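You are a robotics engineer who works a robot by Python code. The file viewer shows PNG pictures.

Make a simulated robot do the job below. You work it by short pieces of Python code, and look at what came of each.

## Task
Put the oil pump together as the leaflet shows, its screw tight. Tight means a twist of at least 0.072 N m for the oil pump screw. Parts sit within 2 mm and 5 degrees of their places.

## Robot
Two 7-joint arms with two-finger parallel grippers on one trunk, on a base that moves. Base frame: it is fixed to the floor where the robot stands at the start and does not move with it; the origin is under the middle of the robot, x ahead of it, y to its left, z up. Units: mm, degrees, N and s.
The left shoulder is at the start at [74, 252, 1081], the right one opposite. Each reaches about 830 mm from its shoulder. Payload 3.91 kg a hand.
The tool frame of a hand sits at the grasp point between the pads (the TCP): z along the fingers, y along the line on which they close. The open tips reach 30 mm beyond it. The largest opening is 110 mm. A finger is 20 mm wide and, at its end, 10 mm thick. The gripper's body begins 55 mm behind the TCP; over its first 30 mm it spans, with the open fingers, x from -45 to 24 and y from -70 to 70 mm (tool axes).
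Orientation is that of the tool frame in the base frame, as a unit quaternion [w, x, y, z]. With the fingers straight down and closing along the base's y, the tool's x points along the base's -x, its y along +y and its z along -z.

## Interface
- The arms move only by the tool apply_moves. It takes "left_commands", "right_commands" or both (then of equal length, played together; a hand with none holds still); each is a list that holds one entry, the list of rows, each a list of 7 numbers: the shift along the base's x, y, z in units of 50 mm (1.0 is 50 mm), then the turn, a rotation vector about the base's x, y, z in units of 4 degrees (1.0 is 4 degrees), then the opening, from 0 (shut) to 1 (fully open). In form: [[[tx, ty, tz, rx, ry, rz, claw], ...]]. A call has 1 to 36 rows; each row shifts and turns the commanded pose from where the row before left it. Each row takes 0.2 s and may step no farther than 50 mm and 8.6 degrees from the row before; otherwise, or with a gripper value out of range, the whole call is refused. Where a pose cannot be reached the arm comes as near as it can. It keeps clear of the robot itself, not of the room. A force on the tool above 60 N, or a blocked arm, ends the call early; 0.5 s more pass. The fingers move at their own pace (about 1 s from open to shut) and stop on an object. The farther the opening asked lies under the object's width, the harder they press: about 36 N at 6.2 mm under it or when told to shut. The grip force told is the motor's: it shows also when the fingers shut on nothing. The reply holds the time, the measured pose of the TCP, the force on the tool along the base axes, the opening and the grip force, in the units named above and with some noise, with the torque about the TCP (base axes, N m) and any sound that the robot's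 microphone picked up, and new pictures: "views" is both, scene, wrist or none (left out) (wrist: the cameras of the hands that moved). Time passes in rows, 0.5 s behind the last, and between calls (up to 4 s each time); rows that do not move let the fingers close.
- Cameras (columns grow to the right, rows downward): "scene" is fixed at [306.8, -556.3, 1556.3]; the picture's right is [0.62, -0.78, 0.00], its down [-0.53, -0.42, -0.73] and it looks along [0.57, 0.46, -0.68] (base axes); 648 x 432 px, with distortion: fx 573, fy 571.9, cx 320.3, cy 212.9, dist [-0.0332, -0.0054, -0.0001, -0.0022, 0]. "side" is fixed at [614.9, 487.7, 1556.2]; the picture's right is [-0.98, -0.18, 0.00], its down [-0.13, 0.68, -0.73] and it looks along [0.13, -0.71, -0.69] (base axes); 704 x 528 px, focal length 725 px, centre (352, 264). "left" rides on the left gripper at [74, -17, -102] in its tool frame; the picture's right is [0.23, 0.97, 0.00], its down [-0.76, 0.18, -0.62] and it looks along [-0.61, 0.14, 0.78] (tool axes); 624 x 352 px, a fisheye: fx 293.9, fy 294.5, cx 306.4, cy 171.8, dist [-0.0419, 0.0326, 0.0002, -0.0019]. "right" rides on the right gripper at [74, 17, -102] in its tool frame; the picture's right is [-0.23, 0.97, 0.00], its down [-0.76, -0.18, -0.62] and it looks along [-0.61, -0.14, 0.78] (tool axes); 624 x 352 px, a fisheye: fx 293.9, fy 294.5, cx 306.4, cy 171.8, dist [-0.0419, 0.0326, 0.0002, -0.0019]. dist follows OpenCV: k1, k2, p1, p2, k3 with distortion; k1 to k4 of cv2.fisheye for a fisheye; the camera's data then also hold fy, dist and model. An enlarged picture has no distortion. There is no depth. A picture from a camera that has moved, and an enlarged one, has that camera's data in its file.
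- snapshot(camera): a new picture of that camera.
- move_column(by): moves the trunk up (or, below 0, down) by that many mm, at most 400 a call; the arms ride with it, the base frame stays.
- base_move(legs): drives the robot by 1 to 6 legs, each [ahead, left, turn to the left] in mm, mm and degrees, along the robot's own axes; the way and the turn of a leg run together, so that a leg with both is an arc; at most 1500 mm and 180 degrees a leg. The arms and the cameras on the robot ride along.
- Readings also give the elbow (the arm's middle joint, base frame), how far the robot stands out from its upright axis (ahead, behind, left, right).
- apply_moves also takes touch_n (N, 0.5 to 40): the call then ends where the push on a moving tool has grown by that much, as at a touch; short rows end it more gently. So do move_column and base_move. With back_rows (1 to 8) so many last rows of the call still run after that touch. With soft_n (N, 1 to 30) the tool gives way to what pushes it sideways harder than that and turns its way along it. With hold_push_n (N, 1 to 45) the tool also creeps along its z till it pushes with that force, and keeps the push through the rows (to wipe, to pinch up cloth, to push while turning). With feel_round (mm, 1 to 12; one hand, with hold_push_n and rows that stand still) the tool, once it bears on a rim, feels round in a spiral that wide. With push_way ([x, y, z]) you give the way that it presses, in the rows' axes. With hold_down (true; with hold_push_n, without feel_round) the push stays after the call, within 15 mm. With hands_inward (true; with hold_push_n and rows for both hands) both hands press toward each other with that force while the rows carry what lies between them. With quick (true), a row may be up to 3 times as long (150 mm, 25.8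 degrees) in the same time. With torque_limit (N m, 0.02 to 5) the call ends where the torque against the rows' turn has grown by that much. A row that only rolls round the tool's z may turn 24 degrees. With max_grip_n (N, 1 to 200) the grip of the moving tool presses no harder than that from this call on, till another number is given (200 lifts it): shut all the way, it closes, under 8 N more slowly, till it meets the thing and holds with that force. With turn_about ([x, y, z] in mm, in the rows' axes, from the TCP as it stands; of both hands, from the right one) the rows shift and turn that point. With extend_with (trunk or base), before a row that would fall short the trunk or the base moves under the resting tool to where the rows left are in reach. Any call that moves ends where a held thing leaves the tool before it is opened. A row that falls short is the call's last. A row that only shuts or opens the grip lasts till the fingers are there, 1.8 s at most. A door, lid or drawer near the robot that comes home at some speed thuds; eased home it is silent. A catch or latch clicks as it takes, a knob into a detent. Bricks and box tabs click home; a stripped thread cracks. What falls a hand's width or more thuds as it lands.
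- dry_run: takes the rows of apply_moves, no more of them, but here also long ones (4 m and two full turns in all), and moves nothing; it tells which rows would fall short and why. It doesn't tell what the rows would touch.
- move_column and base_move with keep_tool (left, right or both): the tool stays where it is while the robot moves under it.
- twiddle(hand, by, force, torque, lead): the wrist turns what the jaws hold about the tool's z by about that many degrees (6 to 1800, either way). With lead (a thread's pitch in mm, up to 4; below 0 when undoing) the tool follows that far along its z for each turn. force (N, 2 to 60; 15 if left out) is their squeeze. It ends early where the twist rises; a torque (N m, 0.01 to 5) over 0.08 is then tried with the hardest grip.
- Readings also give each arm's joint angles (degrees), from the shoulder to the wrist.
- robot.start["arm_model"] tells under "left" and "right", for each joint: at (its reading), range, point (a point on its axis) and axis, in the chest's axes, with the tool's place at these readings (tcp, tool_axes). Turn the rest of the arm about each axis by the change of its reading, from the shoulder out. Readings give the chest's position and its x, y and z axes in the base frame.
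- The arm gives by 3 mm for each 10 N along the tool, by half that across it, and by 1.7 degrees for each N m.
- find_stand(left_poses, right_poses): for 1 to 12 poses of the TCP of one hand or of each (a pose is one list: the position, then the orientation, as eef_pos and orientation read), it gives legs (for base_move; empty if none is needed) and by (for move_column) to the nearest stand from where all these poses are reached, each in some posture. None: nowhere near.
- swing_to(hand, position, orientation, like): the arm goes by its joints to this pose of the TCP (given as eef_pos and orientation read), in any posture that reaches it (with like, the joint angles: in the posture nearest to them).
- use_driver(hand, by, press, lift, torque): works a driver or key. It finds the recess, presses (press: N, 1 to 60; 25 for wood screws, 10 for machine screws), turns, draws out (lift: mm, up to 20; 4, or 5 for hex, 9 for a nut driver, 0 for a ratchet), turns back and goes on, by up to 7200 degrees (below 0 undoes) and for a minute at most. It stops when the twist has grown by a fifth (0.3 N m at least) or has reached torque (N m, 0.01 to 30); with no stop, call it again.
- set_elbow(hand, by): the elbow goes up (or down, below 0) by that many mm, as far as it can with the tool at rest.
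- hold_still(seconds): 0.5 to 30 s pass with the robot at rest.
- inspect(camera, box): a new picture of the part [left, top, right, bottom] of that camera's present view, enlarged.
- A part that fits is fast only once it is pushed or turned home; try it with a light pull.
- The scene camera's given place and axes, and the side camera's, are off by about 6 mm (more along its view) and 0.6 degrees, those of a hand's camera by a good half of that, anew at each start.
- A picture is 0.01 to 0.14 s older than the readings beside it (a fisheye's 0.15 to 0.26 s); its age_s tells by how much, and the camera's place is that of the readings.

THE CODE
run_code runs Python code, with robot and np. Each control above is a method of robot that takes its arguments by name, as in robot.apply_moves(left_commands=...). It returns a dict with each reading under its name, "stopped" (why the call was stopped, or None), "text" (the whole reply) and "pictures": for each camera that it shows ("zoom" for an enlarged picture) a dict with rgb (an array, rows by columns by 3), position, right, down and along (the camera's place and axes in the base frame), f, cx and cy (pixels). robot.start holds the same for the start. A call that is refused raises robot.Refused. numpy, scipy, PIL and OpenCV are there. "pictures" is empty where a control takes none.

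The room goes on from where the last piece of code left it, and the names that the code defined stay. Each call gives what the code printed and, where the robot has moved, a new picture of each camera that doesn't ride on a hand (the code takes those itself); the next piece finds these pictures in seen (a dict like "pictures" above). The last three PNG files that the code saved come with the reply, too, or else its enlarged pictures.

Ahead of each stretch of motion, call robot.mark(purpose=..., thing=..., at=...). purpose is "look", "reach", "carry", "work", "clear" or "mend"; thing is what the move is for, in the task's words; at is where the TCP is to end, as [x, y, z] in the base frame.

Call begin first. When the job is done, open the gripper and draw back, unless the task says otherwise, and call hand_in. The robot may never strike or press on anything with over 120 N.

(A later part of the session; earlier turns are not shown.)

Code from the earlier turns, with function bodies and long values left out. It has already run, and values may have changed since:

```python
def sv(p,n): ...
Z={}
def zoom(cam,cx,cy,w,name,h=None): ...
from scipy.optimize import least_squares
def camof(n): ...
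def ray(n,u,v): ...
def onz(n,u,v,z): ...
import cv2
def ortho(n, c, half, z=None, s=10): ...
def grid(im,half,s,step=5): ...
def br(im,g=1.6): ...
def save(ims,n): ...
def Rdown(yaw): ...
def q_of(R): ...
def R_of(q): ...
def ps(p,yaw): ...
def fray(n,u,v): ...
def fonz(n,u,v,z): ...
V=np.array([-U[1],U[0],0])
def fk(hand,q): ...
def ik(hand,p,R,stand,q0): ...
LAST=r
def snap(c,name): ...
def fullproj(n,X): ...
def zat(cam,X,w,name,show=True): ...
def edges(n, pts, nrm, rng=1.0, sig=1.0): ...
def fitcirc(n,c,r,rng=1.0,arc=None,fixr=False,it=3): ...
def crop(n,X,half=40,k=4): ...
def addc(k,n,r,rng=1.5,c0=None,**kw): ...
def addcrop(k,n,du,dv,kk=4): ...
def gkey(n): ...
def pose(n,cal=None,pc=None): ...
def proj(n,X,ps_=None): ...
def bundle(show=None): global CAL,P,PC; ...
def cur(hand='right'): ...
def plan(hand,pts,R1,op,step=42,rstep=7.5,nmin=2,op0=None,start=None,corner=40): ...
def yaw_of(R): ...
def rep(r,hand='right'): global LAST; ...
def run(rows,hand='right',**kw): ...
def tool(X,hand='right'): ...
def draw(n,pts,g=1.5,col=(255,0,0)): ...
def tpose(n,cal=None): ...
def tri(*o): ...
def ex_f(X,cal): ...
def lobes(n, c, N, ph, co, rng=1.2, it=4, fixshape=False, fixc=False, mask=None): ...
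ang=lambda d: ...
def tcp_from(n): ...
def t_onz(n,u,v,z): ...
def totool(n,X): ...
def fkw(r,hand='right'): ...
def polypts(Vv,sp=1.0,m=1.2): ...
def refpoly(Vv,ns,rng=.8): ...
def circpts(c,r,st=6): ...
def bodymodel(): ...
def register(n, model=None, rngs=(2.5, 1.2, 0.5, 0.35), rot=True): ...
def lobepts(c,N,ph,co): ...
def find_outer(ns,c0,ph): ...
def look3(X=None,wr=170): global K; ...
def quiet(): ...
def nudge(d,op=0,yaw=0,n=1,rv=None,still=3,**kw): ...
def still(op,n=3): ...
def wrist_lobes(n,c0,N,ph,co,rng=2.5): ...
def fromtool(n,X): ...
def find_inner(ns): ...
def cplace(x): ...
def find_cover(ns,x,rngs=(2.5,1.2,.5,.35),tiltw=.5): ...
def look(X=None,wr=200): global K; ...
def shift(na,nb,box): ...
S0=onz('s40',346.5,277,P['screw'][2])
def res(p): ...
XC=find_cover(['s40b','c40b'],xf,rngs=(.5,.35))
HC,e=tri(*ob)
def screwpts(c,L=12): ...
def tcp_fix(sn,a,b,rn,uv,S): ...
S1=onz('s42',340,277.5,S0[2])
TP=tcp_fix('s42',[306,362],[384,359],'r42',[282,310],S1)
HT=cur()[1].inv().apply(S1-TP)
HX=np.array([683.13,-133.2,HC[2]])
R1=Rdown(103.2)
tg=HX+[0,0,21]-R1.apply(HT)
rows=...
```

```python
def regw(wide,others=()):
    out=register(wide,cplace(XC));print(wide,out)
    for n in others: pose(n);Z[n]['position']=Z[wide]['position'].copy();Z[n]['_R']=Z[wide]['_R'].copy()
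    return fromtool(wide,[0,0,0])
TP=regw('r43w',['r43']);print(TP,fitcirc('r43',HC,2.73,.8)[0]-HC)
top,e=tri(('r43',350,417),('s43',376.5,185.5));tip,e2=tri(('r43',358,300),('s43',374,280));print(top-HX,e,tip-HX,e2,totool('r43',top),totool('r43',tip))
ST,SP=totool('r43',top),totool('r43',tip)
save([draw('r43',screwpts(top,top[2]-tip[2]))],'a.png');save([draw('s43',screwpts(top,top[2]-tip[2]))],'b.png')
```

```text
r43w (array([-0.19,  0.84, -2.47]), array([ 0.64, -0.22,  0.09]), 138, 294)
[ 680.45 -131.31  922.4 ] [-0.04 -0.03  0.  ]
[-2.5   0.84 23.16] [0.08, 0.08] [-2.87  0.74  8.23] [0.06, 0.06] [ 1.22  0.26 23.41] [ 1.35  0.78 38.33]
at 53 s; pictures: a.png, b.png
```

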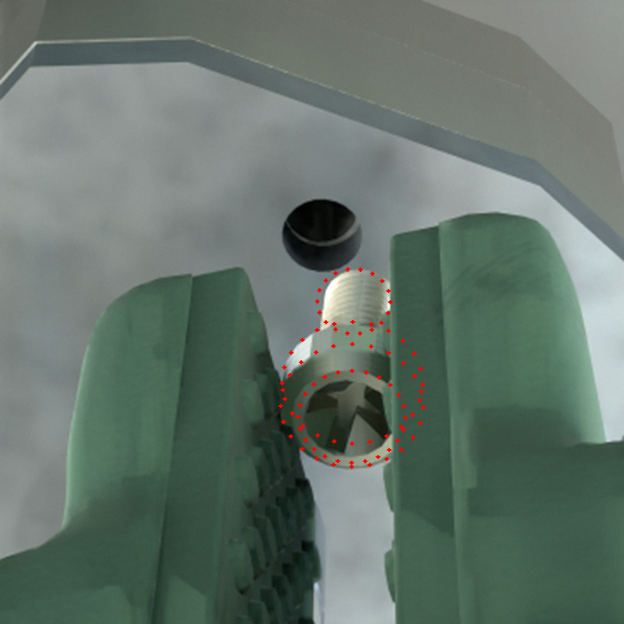

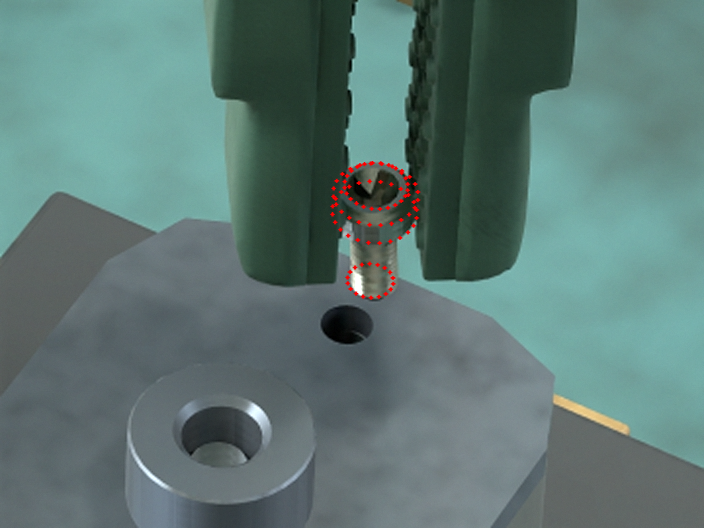

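```python
R=cur()[1];w=LAST['right_width'];d_=w/2+.8
s=least_squares(lambda p:np.r_[proj('s43',p+R.apply([-9.72,-d_,30]))-[335,282],proj('s43',p+R.apply([-9.72,d_,30]))-[423,280],proj('c43',p+R.apply([9.72,-d_,30]))-[391,174],proj('c43',p+R.apply([9.72,d_,30]))-[353,237]],cur()[0]);print(s.x,s.fun,s.x-HX)
print(R.inv().apply(top-s.x),R.inv().apply(tip-s.x))
save([draw('r43w',cplace(XC)[0])],'a.png')
```

```text
[ 680.71 -132.33  924.33] [ 0.83  1.15  1.67  0.52  1.58  1.64  0.95 -3.68] [-2.42  0.87 48.5 ]
[ 0.    0.15 25.34] [ 0.01  0.58 40.26]
at 53 s; pictures: a.png
```

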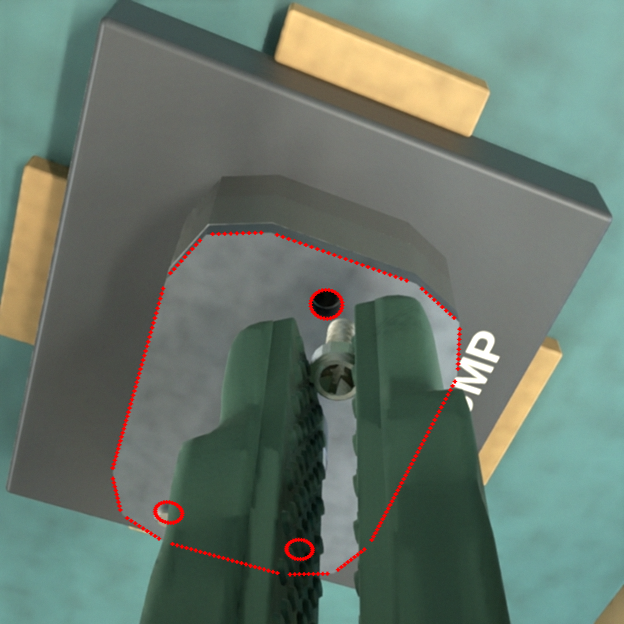

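```python
ST=np.array([0,.15,25.34]);SP=np.array([0,.5,40.3]);TP43=s.x.copy()
def match(na,uva,nb,uvb,h=22,sr=30):
    a=cv2.getRectSubPix(Z[na]['rgb'],(2*h+1,2*h+1),tuple(map(float,uva)));b=cv2.getRectSubPix(Z[nb]['rgb'],(2*(h+sr)+1,2*(h+sr)+1),tuple(map(float,uvb)))
    a=cv2.resize(a,None,fx=4,fy=4,interpolation=cv2.INTER_CUBIC);b=cv2.resize(b,None,fx=4,fy=4,interpolation=cv2.INTER_CUBIC)
    m=cv2.matchTemplate(b,a,cv2.TM_CCOEFF_NORMED);_,v,_,l=cv2.minMaxLoc(m);return np.array(uvb)+np.array(l)/4-sr,v
K=43
def look_screw(guess):
    global K;K+=1;rn,sn,cn=f'r{K}',f's{K}',f'c{K}'
    zat('right',HX+[0,0,6],70,rn);zat('side',HX+[0,0,10],60,sn);zat('scene',HX+[0,0,10],50,cn)
    R=cur()[1];ob=[]
    for n0,n,X in[('s43',sn,ST),('s43',sn,[-9.72,-8,28]),('s43',sn,[-9.72,8,28]),('c43',cn,[9.72,-5,28])]:
        uv,v=match(n0,proj(n0,TP43+R.apply(X)),n,proj(n,guess+R.apply(X)));ob.append((n,X,uv,v))
    Z[rn]['position']=Z[rn]['position']+guess-tcp_from(rn)[0];c,rr,e=fitcirc(rn,HC,2.73,2,arc=np.r_[200:380:3.]);hu=proj(rn,c)
    s=least_squares(lambda p:np.concatenate([proj(n,p+R.apply(X))-uv for n,X,uv,v in ob]),guess,loss='soft_l1')
    print('tcp',s.x,'res',s.fun,[round(o[3],2) for o in ob],'tip off',s.x+R.apply(SP)-HX,'wrist check px',proj(rn,R.inv().apply(HC-s.x),tpose(rn))-hu,rr);return s.x
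d=np.array([2.8,-.75,-6.2]);r=nudge(d,n=3);TP=look_screw(TP43+d)
```

```text
t 54.4 pos [ 685.1 -134.4  916.9] yaw 103.24 lean [0.16 0.02] F [0.4, 0.0, 0.3] T [-0.01, -0.01, 0.02] w 7.9 g 36.6 stop None
  > left_mean force: [-0.19, 0.24, 0.2]
  > right_mean force: [0.4, -0.34, -0.45]
  > right joints allow a turn about the tool's z of: [190.0, -140.0]
tcp [ 684.47 -133.09  917.32] res [-0.13  0.11  0.12 -0.18  0.01  0.07 -0.   -0.  ] [0.98, 0.97, 0.95, 1.0] tip off [0.96 0.01 1.18] wrist check px [15.39 -3.27] 2.5501407397839473
at 54 s; pictures: scene, side, r44.png, s44.png, c44.png
```

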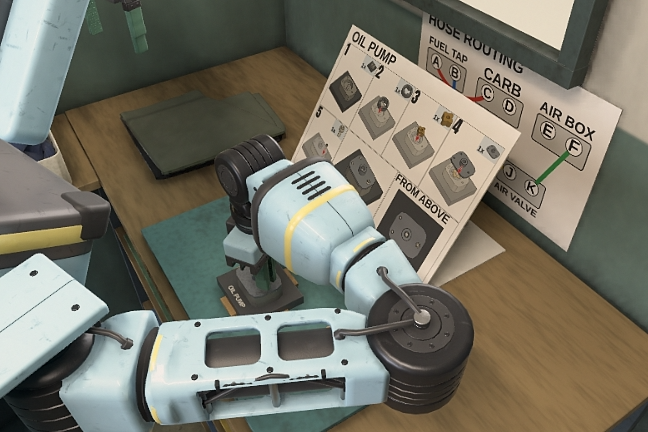

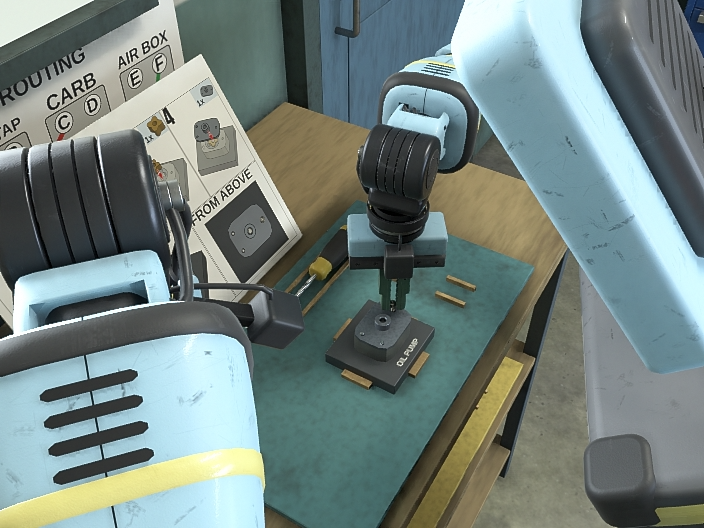

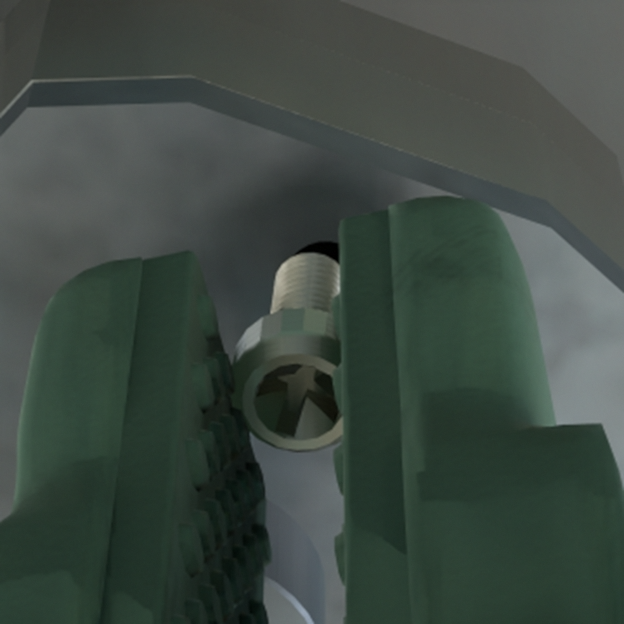

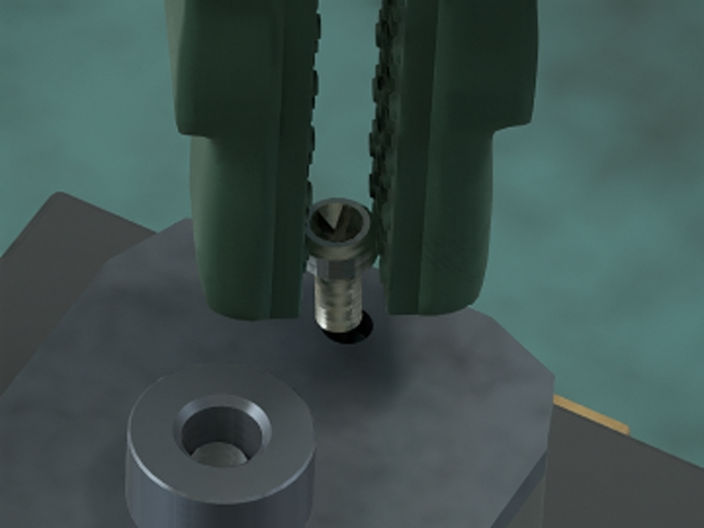

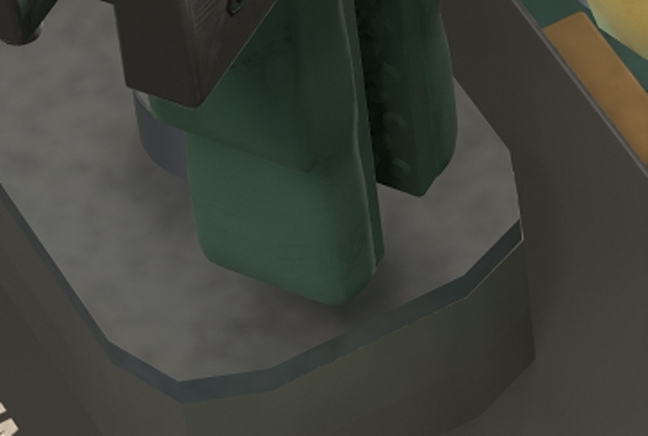

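```python
z0=cur()[0][2]
rows=[[-1.05/50,.05/50,0,0,0,0,0],[0,0,-.3/50,0,0,0,0]]+[[0,0,-1./50,0,0,0,0]]*8+still(0,2)
r=run(rows,touch_n=3.5);TP=look_screw(TP+[-1,0,cur()[0][2]-z0])
```

```text
t 57.0 pos [ 683.6 -133.3  909.7] yaw 103.24 lean [0.16 0.02] F [0.7, -0.4, 0.5] T [-0.04, 0.0, 0.0] w 7.9 g 36.6 stop stopped in row 10 (right hand): the force on the tool changed by as much as was asked; the commanded pose now lies on the row's line, as far along as the tool got
  > right joints allow a turn about the tool's z of: [190.0, -140.0]
  > stopped in row 10 (right hand): the force on the tool changed by as much as was asked; the commanded pose now lies on the row's line, as far along as the tool got
tcp [ 683.23 -133.28  909.12] res [ -3.17   0.8   31.65   2.01   1.02 -24.74   1.24  -0.84] [0.96, 0.74, 0.82, 0.71] tip off [-0.28 -0.18 -7.01] wrist check px [7.7 6.2] 2.6744314320288236
at 57 s; pictures: scene, side, r45.png, s45.png, c45.png
```

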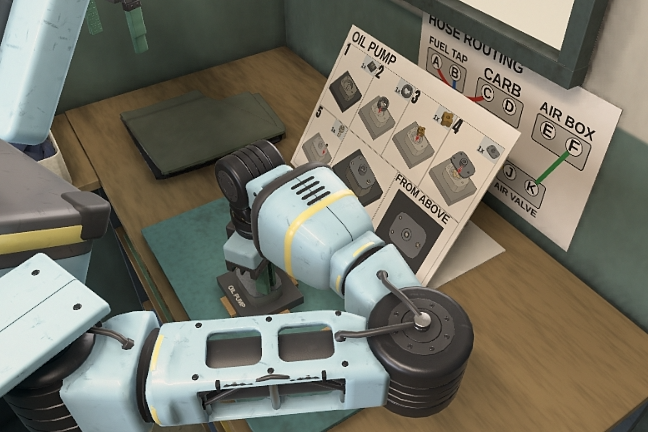

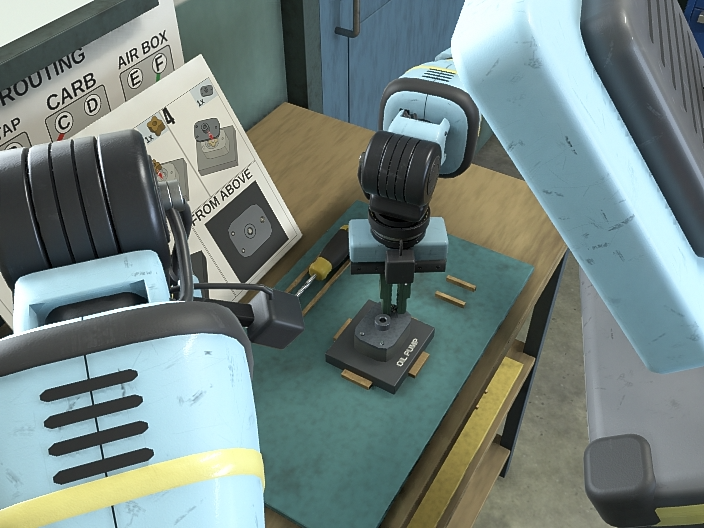

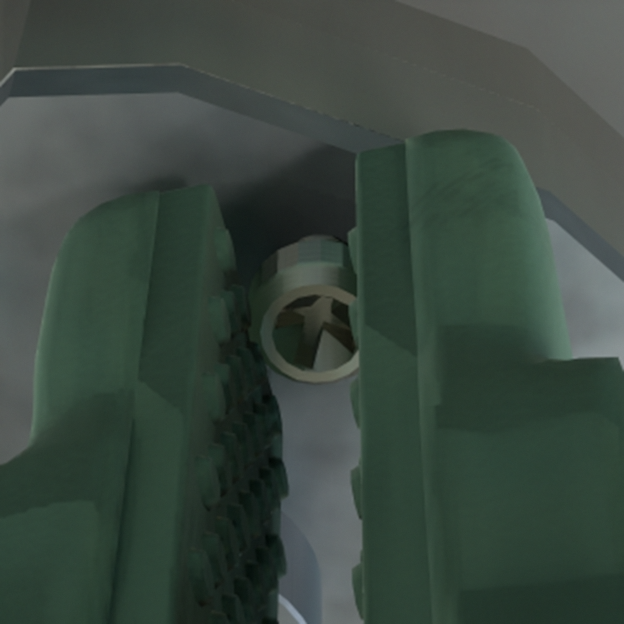

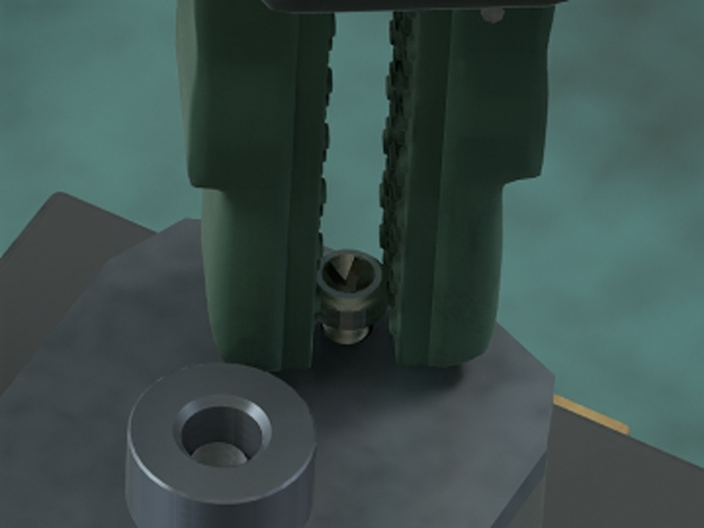

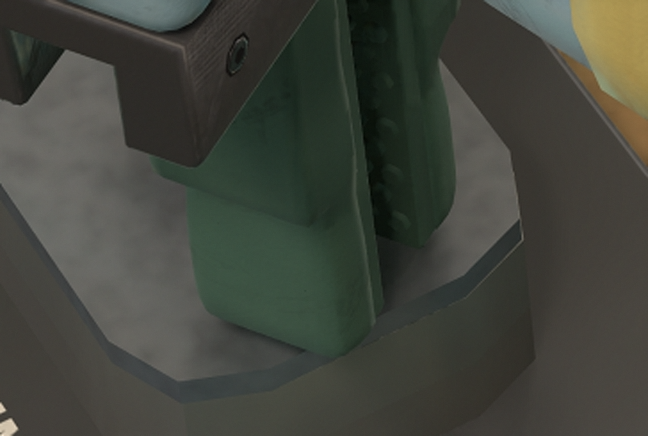

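```python
robot.mark(purpose='work',thing='oil pump screw',at=[683.2,-133.3,906.5])
rows=[[0,0,-.25/50,0,0,-13/4,0]]*6+still(0,3)
r=run(rows,torque_limit=.08)
K+=1;zat('right',HX+[0,0,6],70,f'r{K}');zat('side',HX+[0,0,10],60,f's{K}');zat('scene',HX+[0,0,10],50,f'c{K}');print(r['right_joint angles'])
```

```text
t 58.9 pos [ 683.8 -133.1  909.5] yaw 25.07 lean [-0.15 -0.39] F [-2.7, -2.9, 0.3] T [-0.09, 0.09, 0.01] w 7.9 g 36.1 stop None
  > left_mean force: [0.22, 0.28, 0.06]
  > right_mean force: [-2.33, -2.12, -0.21]
  > right joints allow a turn about the tool's z of: [120.0, -220.0]
[121.2, 54.0, -86.5, 132.4, 92.5, -92.9, 53.5]
at 59 s; pictures: scene, side, r46.png, s46.png, c46.png
```

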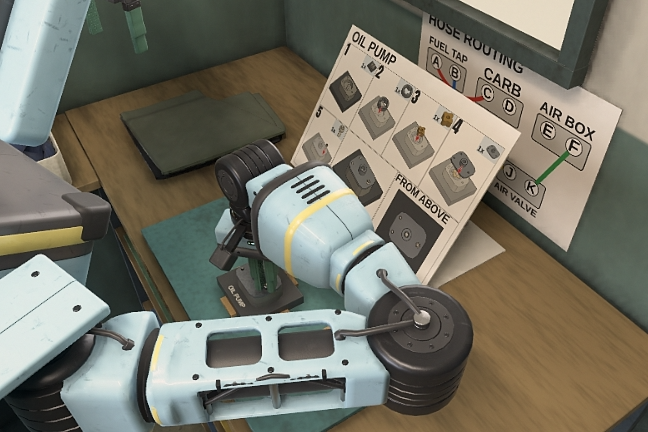

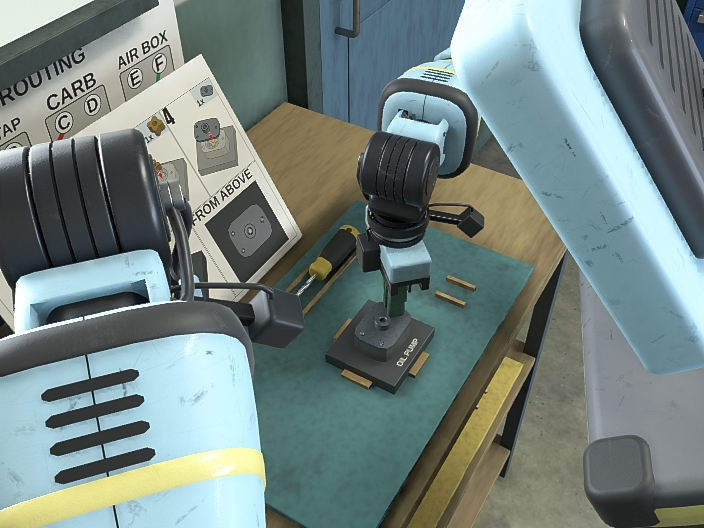

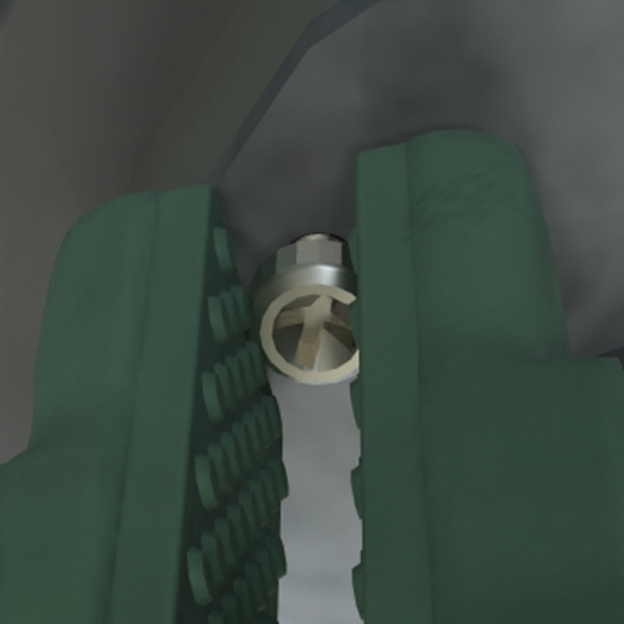

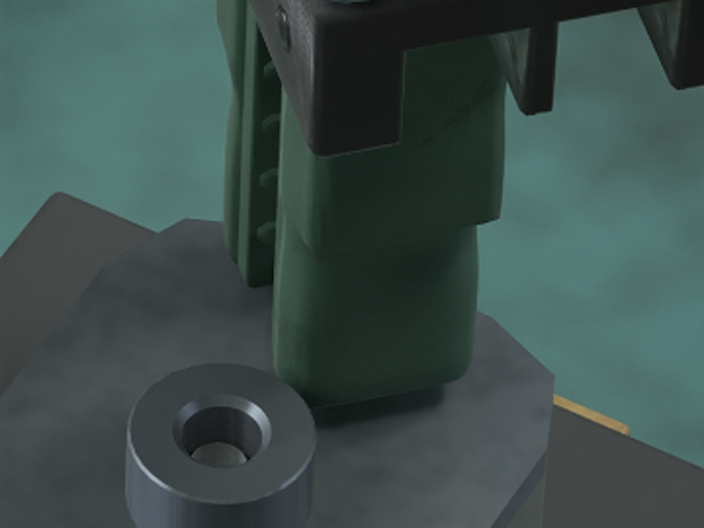

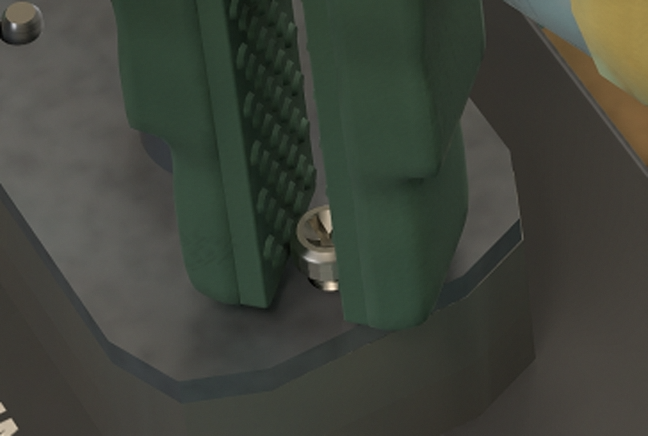

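```python
rows=still(15,1)+[[-.06/50,-.06/50,.1/50,0,0,18/4,15/110]]*5+still(15,2)
r=run(rows)
def look4():
    global K;K+=1;zat('right',HX+[0,0,6],70,f'r{K}');zat('side',HX+[0,0,10],60,f's{K}');zat('scene',HX+[0,0,10],50,f'c{K}')
look4()
```

```text
t 60.9 pos [ 682.4 -134.4  907.6] yaw 115.16 lean [0.06 0.1 ] F [0.2, -1.3, 0.1] T [-0.02, 0.02, 0.02] w 14.6 g 0.0 stop None
  > left_mean force: [0.19, -0.07, 0.04]
  > right_mean force: [0.08, -0.28, 0.36]
  > right joints allow a turn about the tool's z of: [210.0, -130.0]
at 61 s; pictures: scene, side, r47.png, s47.png, c47.png
```

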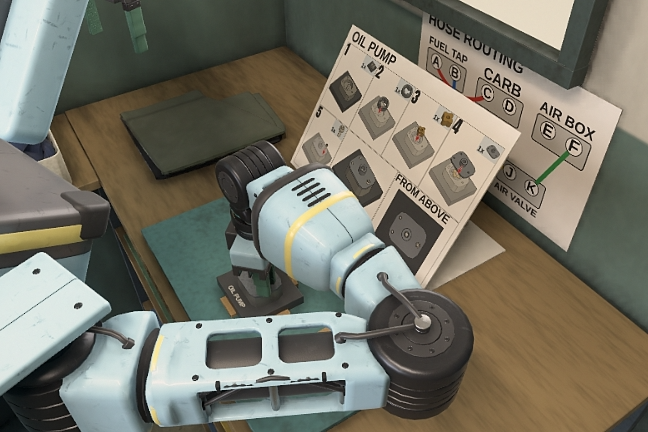

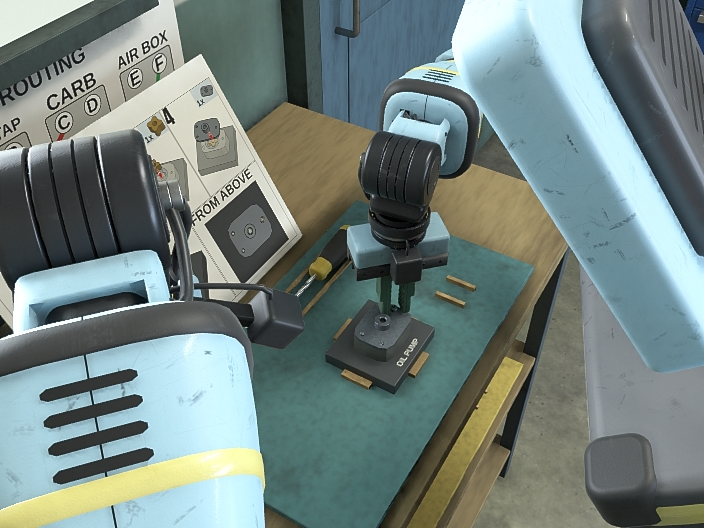

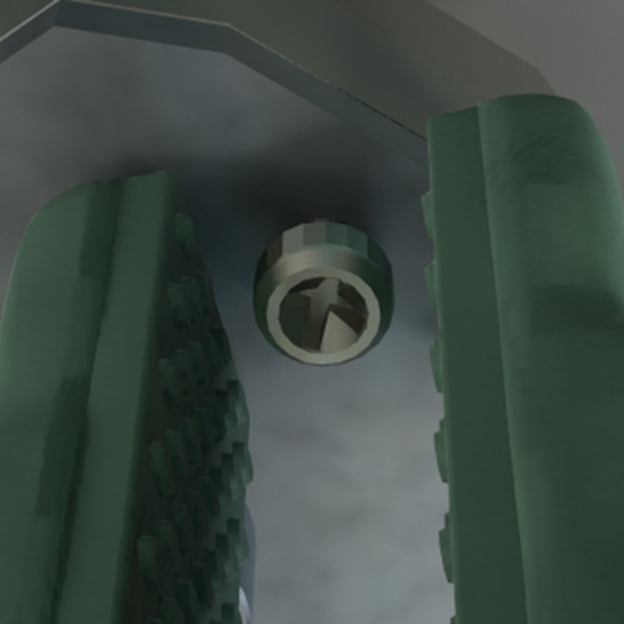

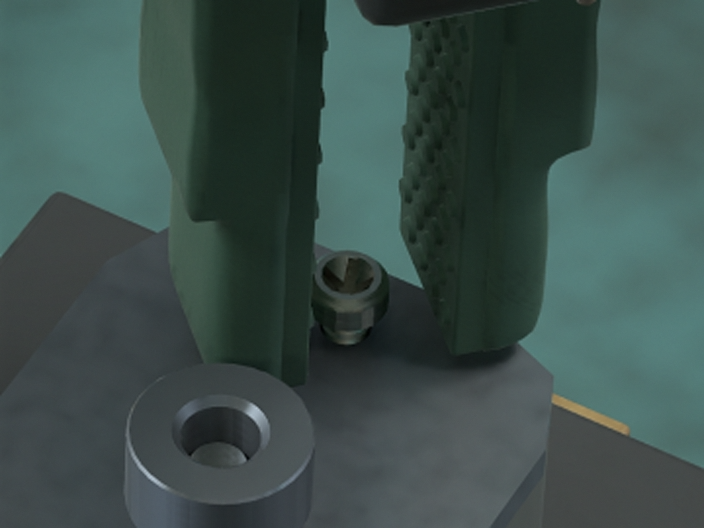

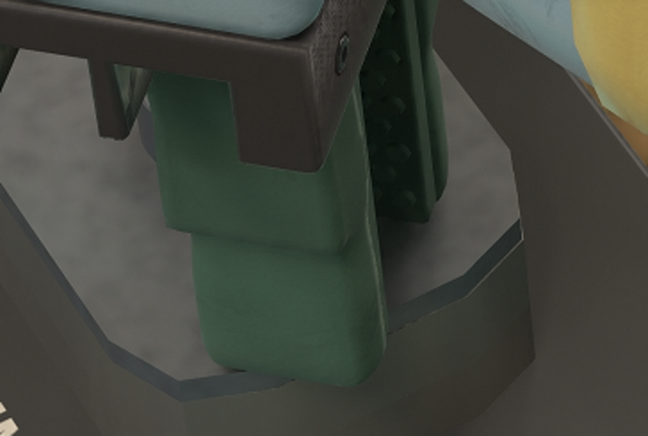

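```python
def head_top(sn,z):
    c=np.array([P['hole'][0],P['hole'][1],z])
    for i in range(3):
        c2,rr,e=fitcirc(sn,c,3.7,.45 if i else .55);o,d=ray(sn,*proj(sn,c2));t=((P['hole']-o)[:2]@d[:2])/(d[:2]@d[:2]);c=o+t*d
    print('head top',c,'over cover %.2f'%(c[2]-HC[2]),round(rr,2),round(e,3));return c
def onaxis(sn,u,v): o,d=ray(sn,u,v);return o+d*((P['hole']-o)[:2]@d[:2])/(d[:2]@d[:2])
print(onaxis('s47',351,273.5));head_top('s45',883.8);S=head_top('s47',onaxis('s47',351,273.5)[2])
TP=tcp_fix('s47',[304,385],[455,354],'r47',[323,315],S);print(TP-S)
```

```text
[ 682.83 -133.34  883.64]
head top [ 683.13 -133.31  883.63] over cover 7.80 3.63 0.043
head top [ 683.17 -133.31  883.43] over cover 7.60 3.64 0.033
tcp [ 682.37 -133.63  908.39] res [ 1.02 -1.31 -1.81  1.3  -0.46 -0.06] screw in tool [ 0.08 -0.82 24.96]
[-0.8  -0.32 24.96]
at 61 s; pictures: none, as the robot has not moved
```

```python
r=robot.twiddle(hand='right',by=360,force=15,torque=0.06,lead=0.42);rep(r);look4()
```

```text
t 86.2 pos [ 685.9 -143.2  912.5] yaw -75.04 lean [ 0.66 -0.65] F [-2.2, -0.1, 0.0] T [-0.01, 0.08, 0.04] w 7.6 g 23.0 stop the arm has no room for the strokes
  > fingers rolled: 229.0
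  > strokes: 5
  > stopped: the arm has no room for the strokes
at 86 s; pictures: scene, side, r48.png, s48.png, c48.png
```

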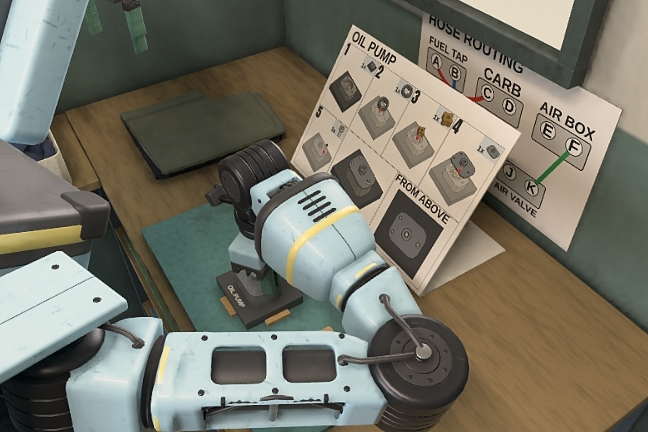

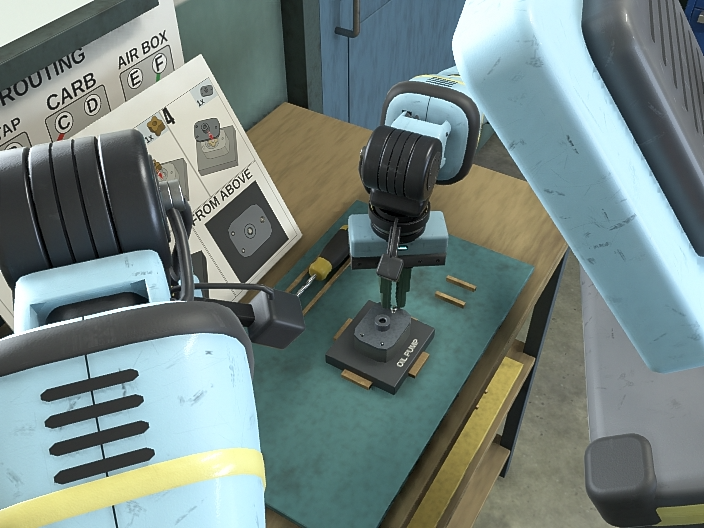

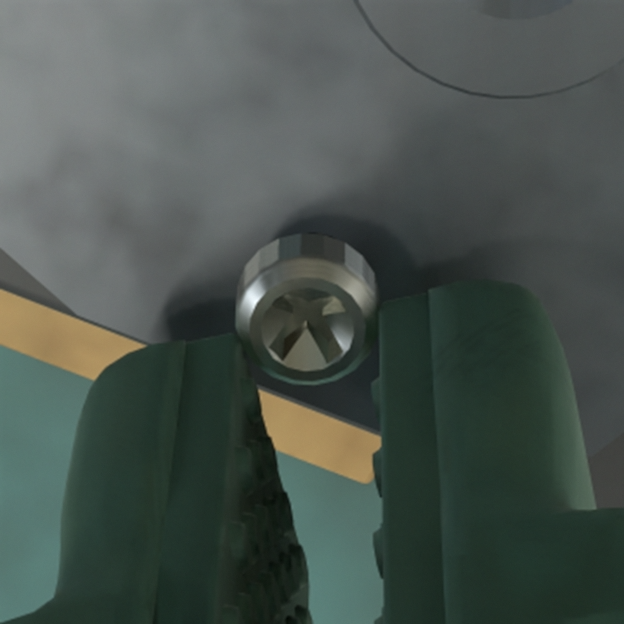

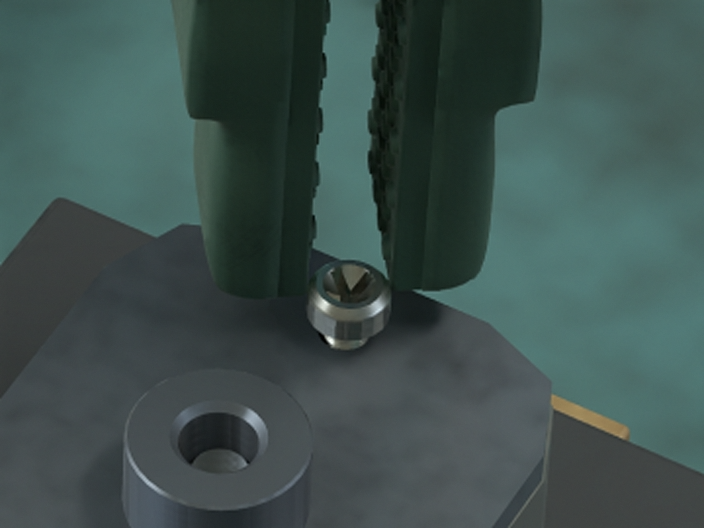

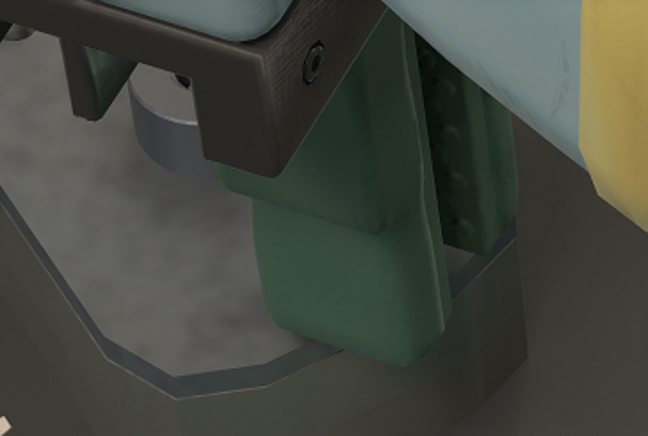

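```python
print(r['text'])
zat('side',P['pocket']+[0,0,5],90,'s48b');zat('scene',P['pocket']+[0,0,5],75,'c48b');zat('right',P['pocket'],200,'r48b')
XC2=find_cover(['s48b','c48b'],XC,rngs=(1.5,.8,.5,.35));print(XC)
print('base shift px',shift('s5_body','s48b',(500,360,660,520)),proj('s48b',P['base_c2']+[0,1,0])-proj('s48b',P['base_c2']),proj('s48b',P['base_c2']+[1,0,0])-proj('s48b',P['base_c2']))
```

```text
time_s: 86.2
left_eef_pos: [787.6, 261.8, 1153.9]
left_orientation: [0.001, 0.0, 1.0, -0.001]
left_wrist_force: [-0.2, 0.6, 0.4]
left_ft_torque: [0.02, -0.01, -0.02]
left_width: 109.9
left_grasp_force: 0.0
left_joint angles: [149.3, 35.1, -84.5, 90.3, -65.3, 110.7, -119.0]
left_elbow: [624.2, 495.3, 1220.2]
right_eef_pos: [685.9, -143.2, 912.5]
right_orientation: [0.008, 0.609, 0.793, -0.001]
right_wrist_force: [-2.2, -0.1, 0.0]
right_ft_torque: [-0.01, 0.08, 0.04]
right_width: 7.6
right_grasp_force: 23.0
right_joint angles: [108.5, 54.1, -72.2, 132.7, 89.0, -101.0, 152.4]
right_elbow: [593.0, -427.7, 1046.1]
trunk travel left (down, up): [-348.0, 167.0]
robot x, y, heading: [299.0, 76.4, 0.3]
stands out: [538.0, 307.0, 489.0, 575.0]
chest position: [355.7, 74.9, 1093.5]
chest axes: [[0.8582, 0.0014, -0.5133], [-0.0016, 1.0, 0.0001], [0.5133, 0.0008, 0.8582]]
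fingers rolled: 229.0
strokes: 5
stopped: the arm has no room for the strokes
cover [-0.15  1.2   0.15 -0.05  0.09  0.34] 287 378 in tool 
[-0.35  0.27  0.14 -0.04  0.15  0.34]
base shift px [1.28 4.77] [-1.33  4.78] [-6.08 -0.91]
at 86 s; pictures: s48b.png, c48b.png, r48b.png
```

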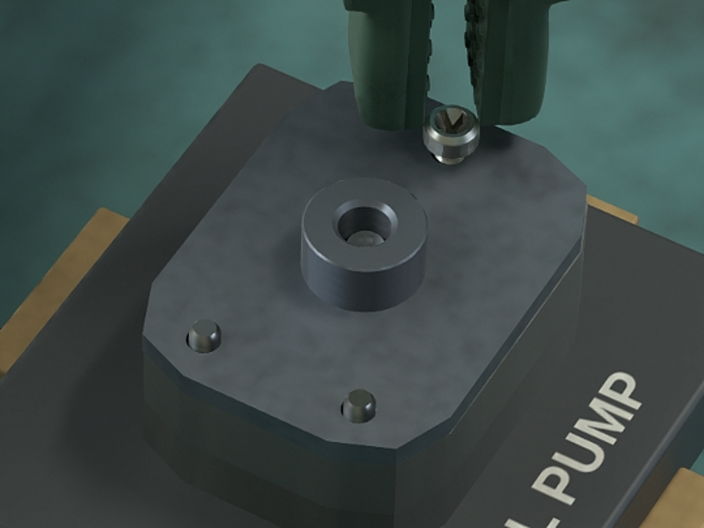

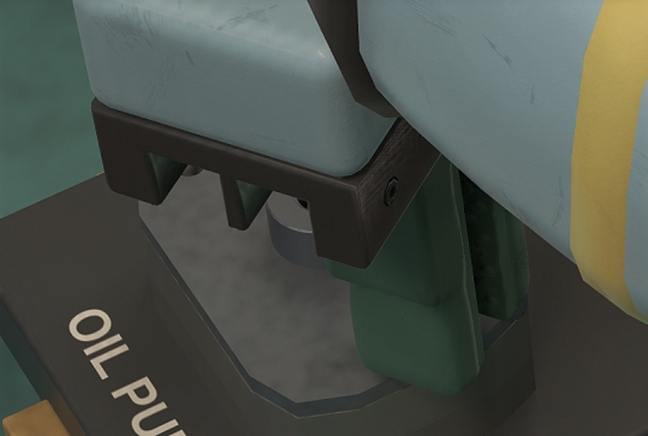

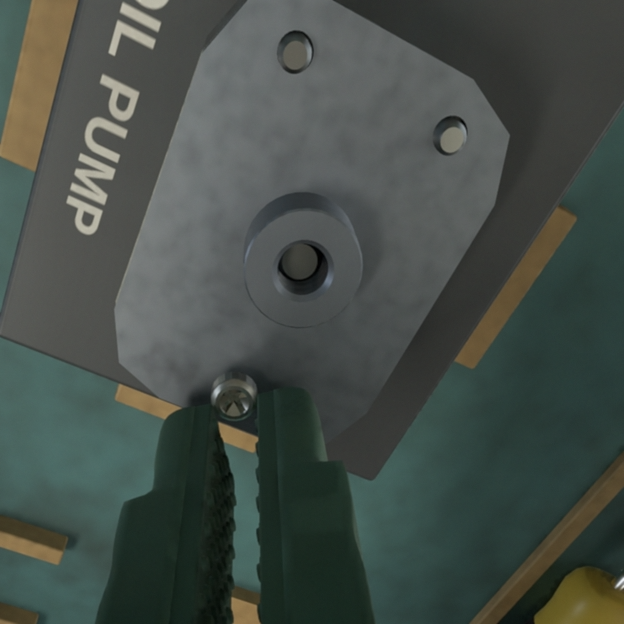

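```python
HOLE0=P['hole'].copy();P['hole']=HOLE0+[-.33,.92,0];HX=np.r_[P['hole'][:2],HC[2]]
print(onaxis('s48',350,285));S=head_top('s48',onaxis('s48',350,285)[2])
p0=cur()[0]+[-.4,.5,0];tg=S+[0,0,35]
robot.mark(purpose='mend',thing='oil pump screw',at=[float(a) for a in S+[0,0,25.5]])
R0=cur()[1];y0=yaw_of(R0);tilt=np.degrees((Rdown(y0)*R0.inv()).as_rotvec());print(tilt)
n=10;t=np.linspace(0,1,n+1);e=np.diff(.6*t+.4*(3*t*t-2*t**3));d=tg-p0-[0,0,7.5]
rows=still(15,1)+[[0,0,7.5/50,*map(float,tilt/4),15/110]]+[[*map(float,d*f/50),0,0,float((113-y0)*f/4),15/110] for f in e]+still(15,3)
print(robot.dry_run(right_commands=[rows])['text'])
r=run(rows);look4()
```

```text
[ 682.77 -132.4   882.82]
head top [ 682.87 -132.38  883.03] over cover 7.20 3.64 0.026
[0.65 0.66 0.  ]
every row is in reach
t 89.6 pos [ 682.6 -131.9  918.5] yaw 113.26 lean [0.06 0.1 ] F [1.2, 0.4, 0.0] T [-0.01, 0.0, -0.01] w 14.8 g 0.0 stop None
  > left_mean force: [-0.12, 0.2, -0.03]
  > right_mean force: [-0.03, 0.26, 0.02]
  > right joints allow a turn about the tool's z of: [200.0, -130.0]
at 90 s; pictures: scene, side, r49.png, s49.png, c49.png
```

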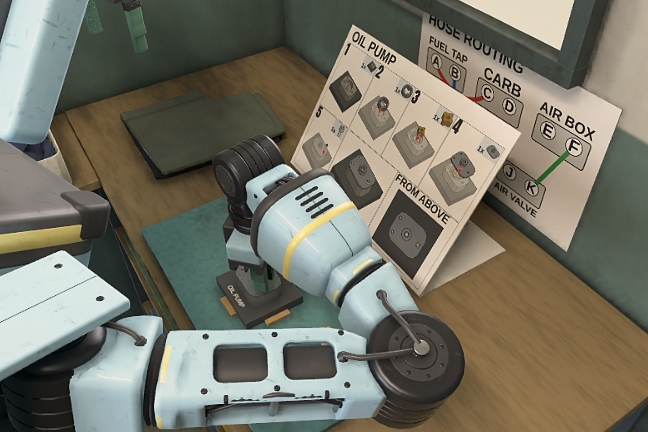

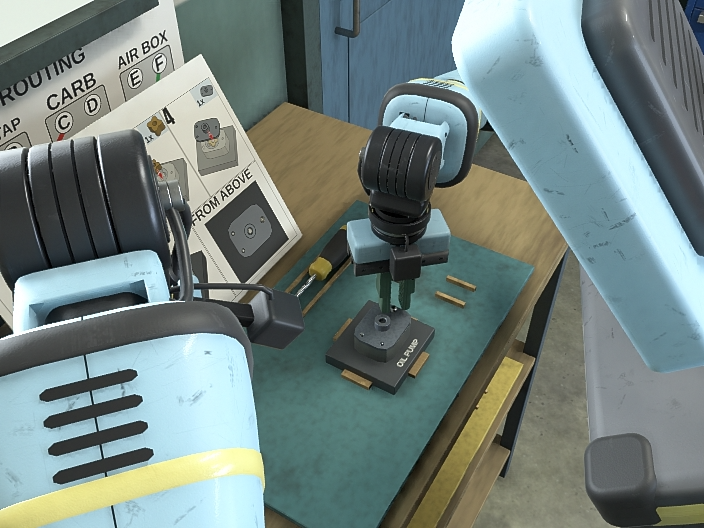

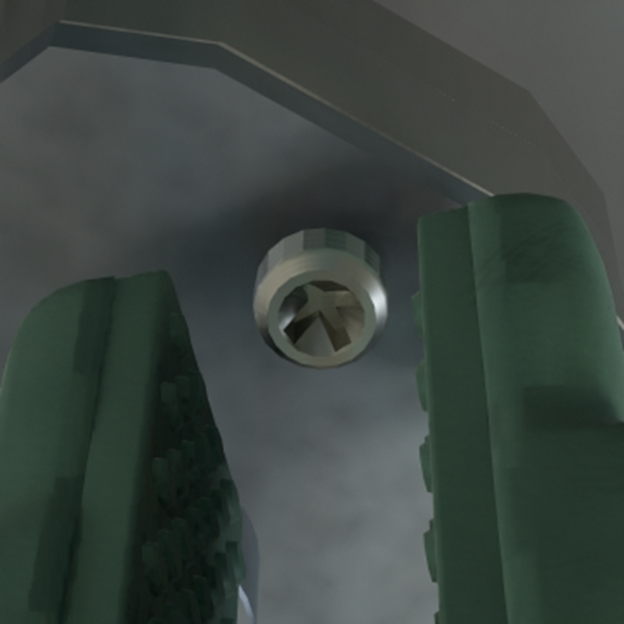

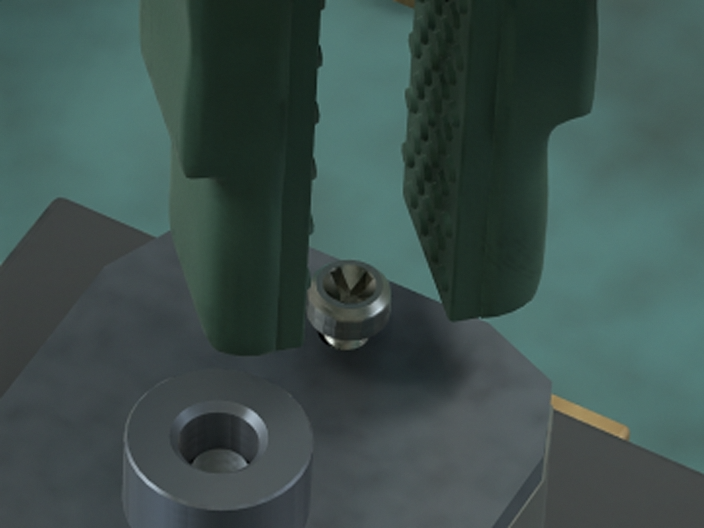

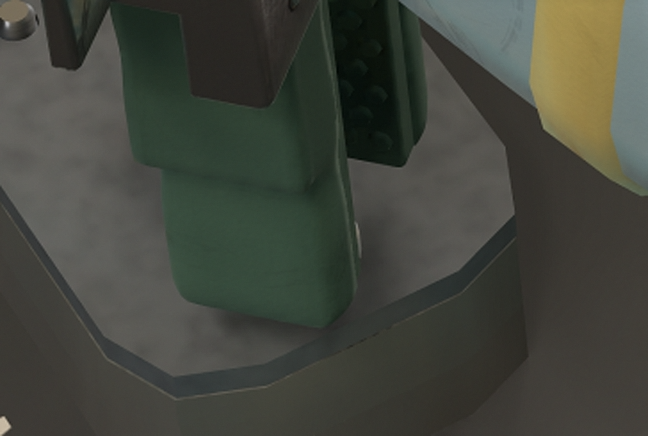

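```python
S=head_top('s49',S[2]);TP49=tcp_fix('s49',[301,347],[451,321],'r49',[322,318.5],S);R49=cur()[1];print(TP49-S)
def plane_pt(n,u,v,y):
    o,d=ray(n,u,v);ot=R49.inv().apply(o-TP49);dt=R49.inv().apply(d);return ot+dt*(y-ot[1])/dt[1]
REF=[('s49',(436,180),plane_pt('s49',436,180,8)),('c49',(378,115),plane_pt('c49',378,115,-8))]
def track(guess,show=False):
    global K,S;K+=1;sn,cn=f's{K}',f'c{K}'
    zat('side',HX+[0,0,10],60,sn,show);zat('scene',HX+[0,0,10],50,cn,show);R=cur()[1];ob=[];dw=(LAST['right_width']-14.8)/2
    for (n0,uv0,X),n in zip(REF,(sn,cn)):
        X=X+[0,np.sign(X[1])*dw,0];uv,v=match(n0,uv0,n,proj(n,guess+R.apply(X)),h=28,sr=18);ob.append((n,X,uv,v))
    s=least_squares(lambda p:np.concatenate([proj(n,p+R.apply(X))-uv for n,X,uv,v in ob]),guess)
    S=head_top(sn,S[2]-.15);print('   tcp-head',s.x-S,'tips over cover %.2f'%(s.x[2]-30-HC[2]),'res',np.abs(s.fun).max().round(1),[round(o[3],2) for o in ob]);return s.x,np.abs(s.fun).max()<4 and min(o[3] for o in ob)>.7
goal=np.r_[S[:2],908.0];d=goal-TP49
r=run([[*map(float,d*f/50),0,0,0,15/110] for f in(.3,.45,.25)]+still(15,2),max_grip_n=15)
TP,ok=track(goal,True)
def turn(lim=.06,n=4,ang=86,dz=-.15):
    return run(still(0,1)+[[0,0,dz/n/50,0,0,-ang/n/4,0]]*n+still(0,1),torque_limit=lim)
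if ok and np.linalg.norm((TP-goal)[:2])<1.5 and abs(TP[2]-goal[2])<1.3:
    robot.mark(purpose='work',thing='oil pump screw',at=[float(S[0]),float(S[1]),906.5])
    r=turn();zat('right',HX+[0,0,6],70,'r_t')
```

```text
head top [ 682.86 -132.38  883.01] over cover 7.17 3.63 0.027
tcp [ 682.25 -130.81  917.21] res [-0.37 -0.43  2.37  0.49  1.25  0.09] screw in tool [ 1.72  0.12 34.2 ]
[-0.61  1.57 34.2 ]
t 90.7 pos [ 685.3 -133.1  908.9] yaw 113.10 lean [0.06 0.1 ] F [-0.3, 0.6, -0.1] T [0.0, -0.04, 0.04] w 14.8 g 0.0 stop None
  > left_mean force: [0.1, -0.04, -0.43]
  > right_mean force: [-0.51, 0.29, -0.09]
  > right joints allow a turn about the tool's z of: [200.0, -130.0]
head top [ 682.85 -132.39  882.99] over cover 7.15 3.64 0.035
   tcp-head [ 0.92 -0.58 25.75] tips over cover 2.91 res 0.0 [0.91, 0.96]
t 92.7 pos [ 682.5 -134.3  908.5] yaw 26.96 lean [-0.22 -0.05] F [-3.4, 0.6, -0.4] T [0.0, 0.07, 0.0] w 7.9 g 22.9 stop None
  > right joints allow a turn about the tool's z of: [120.0, -220.0]
at 93 s; pictures: scene, side, s50.png, c50.png, r_t.png
```

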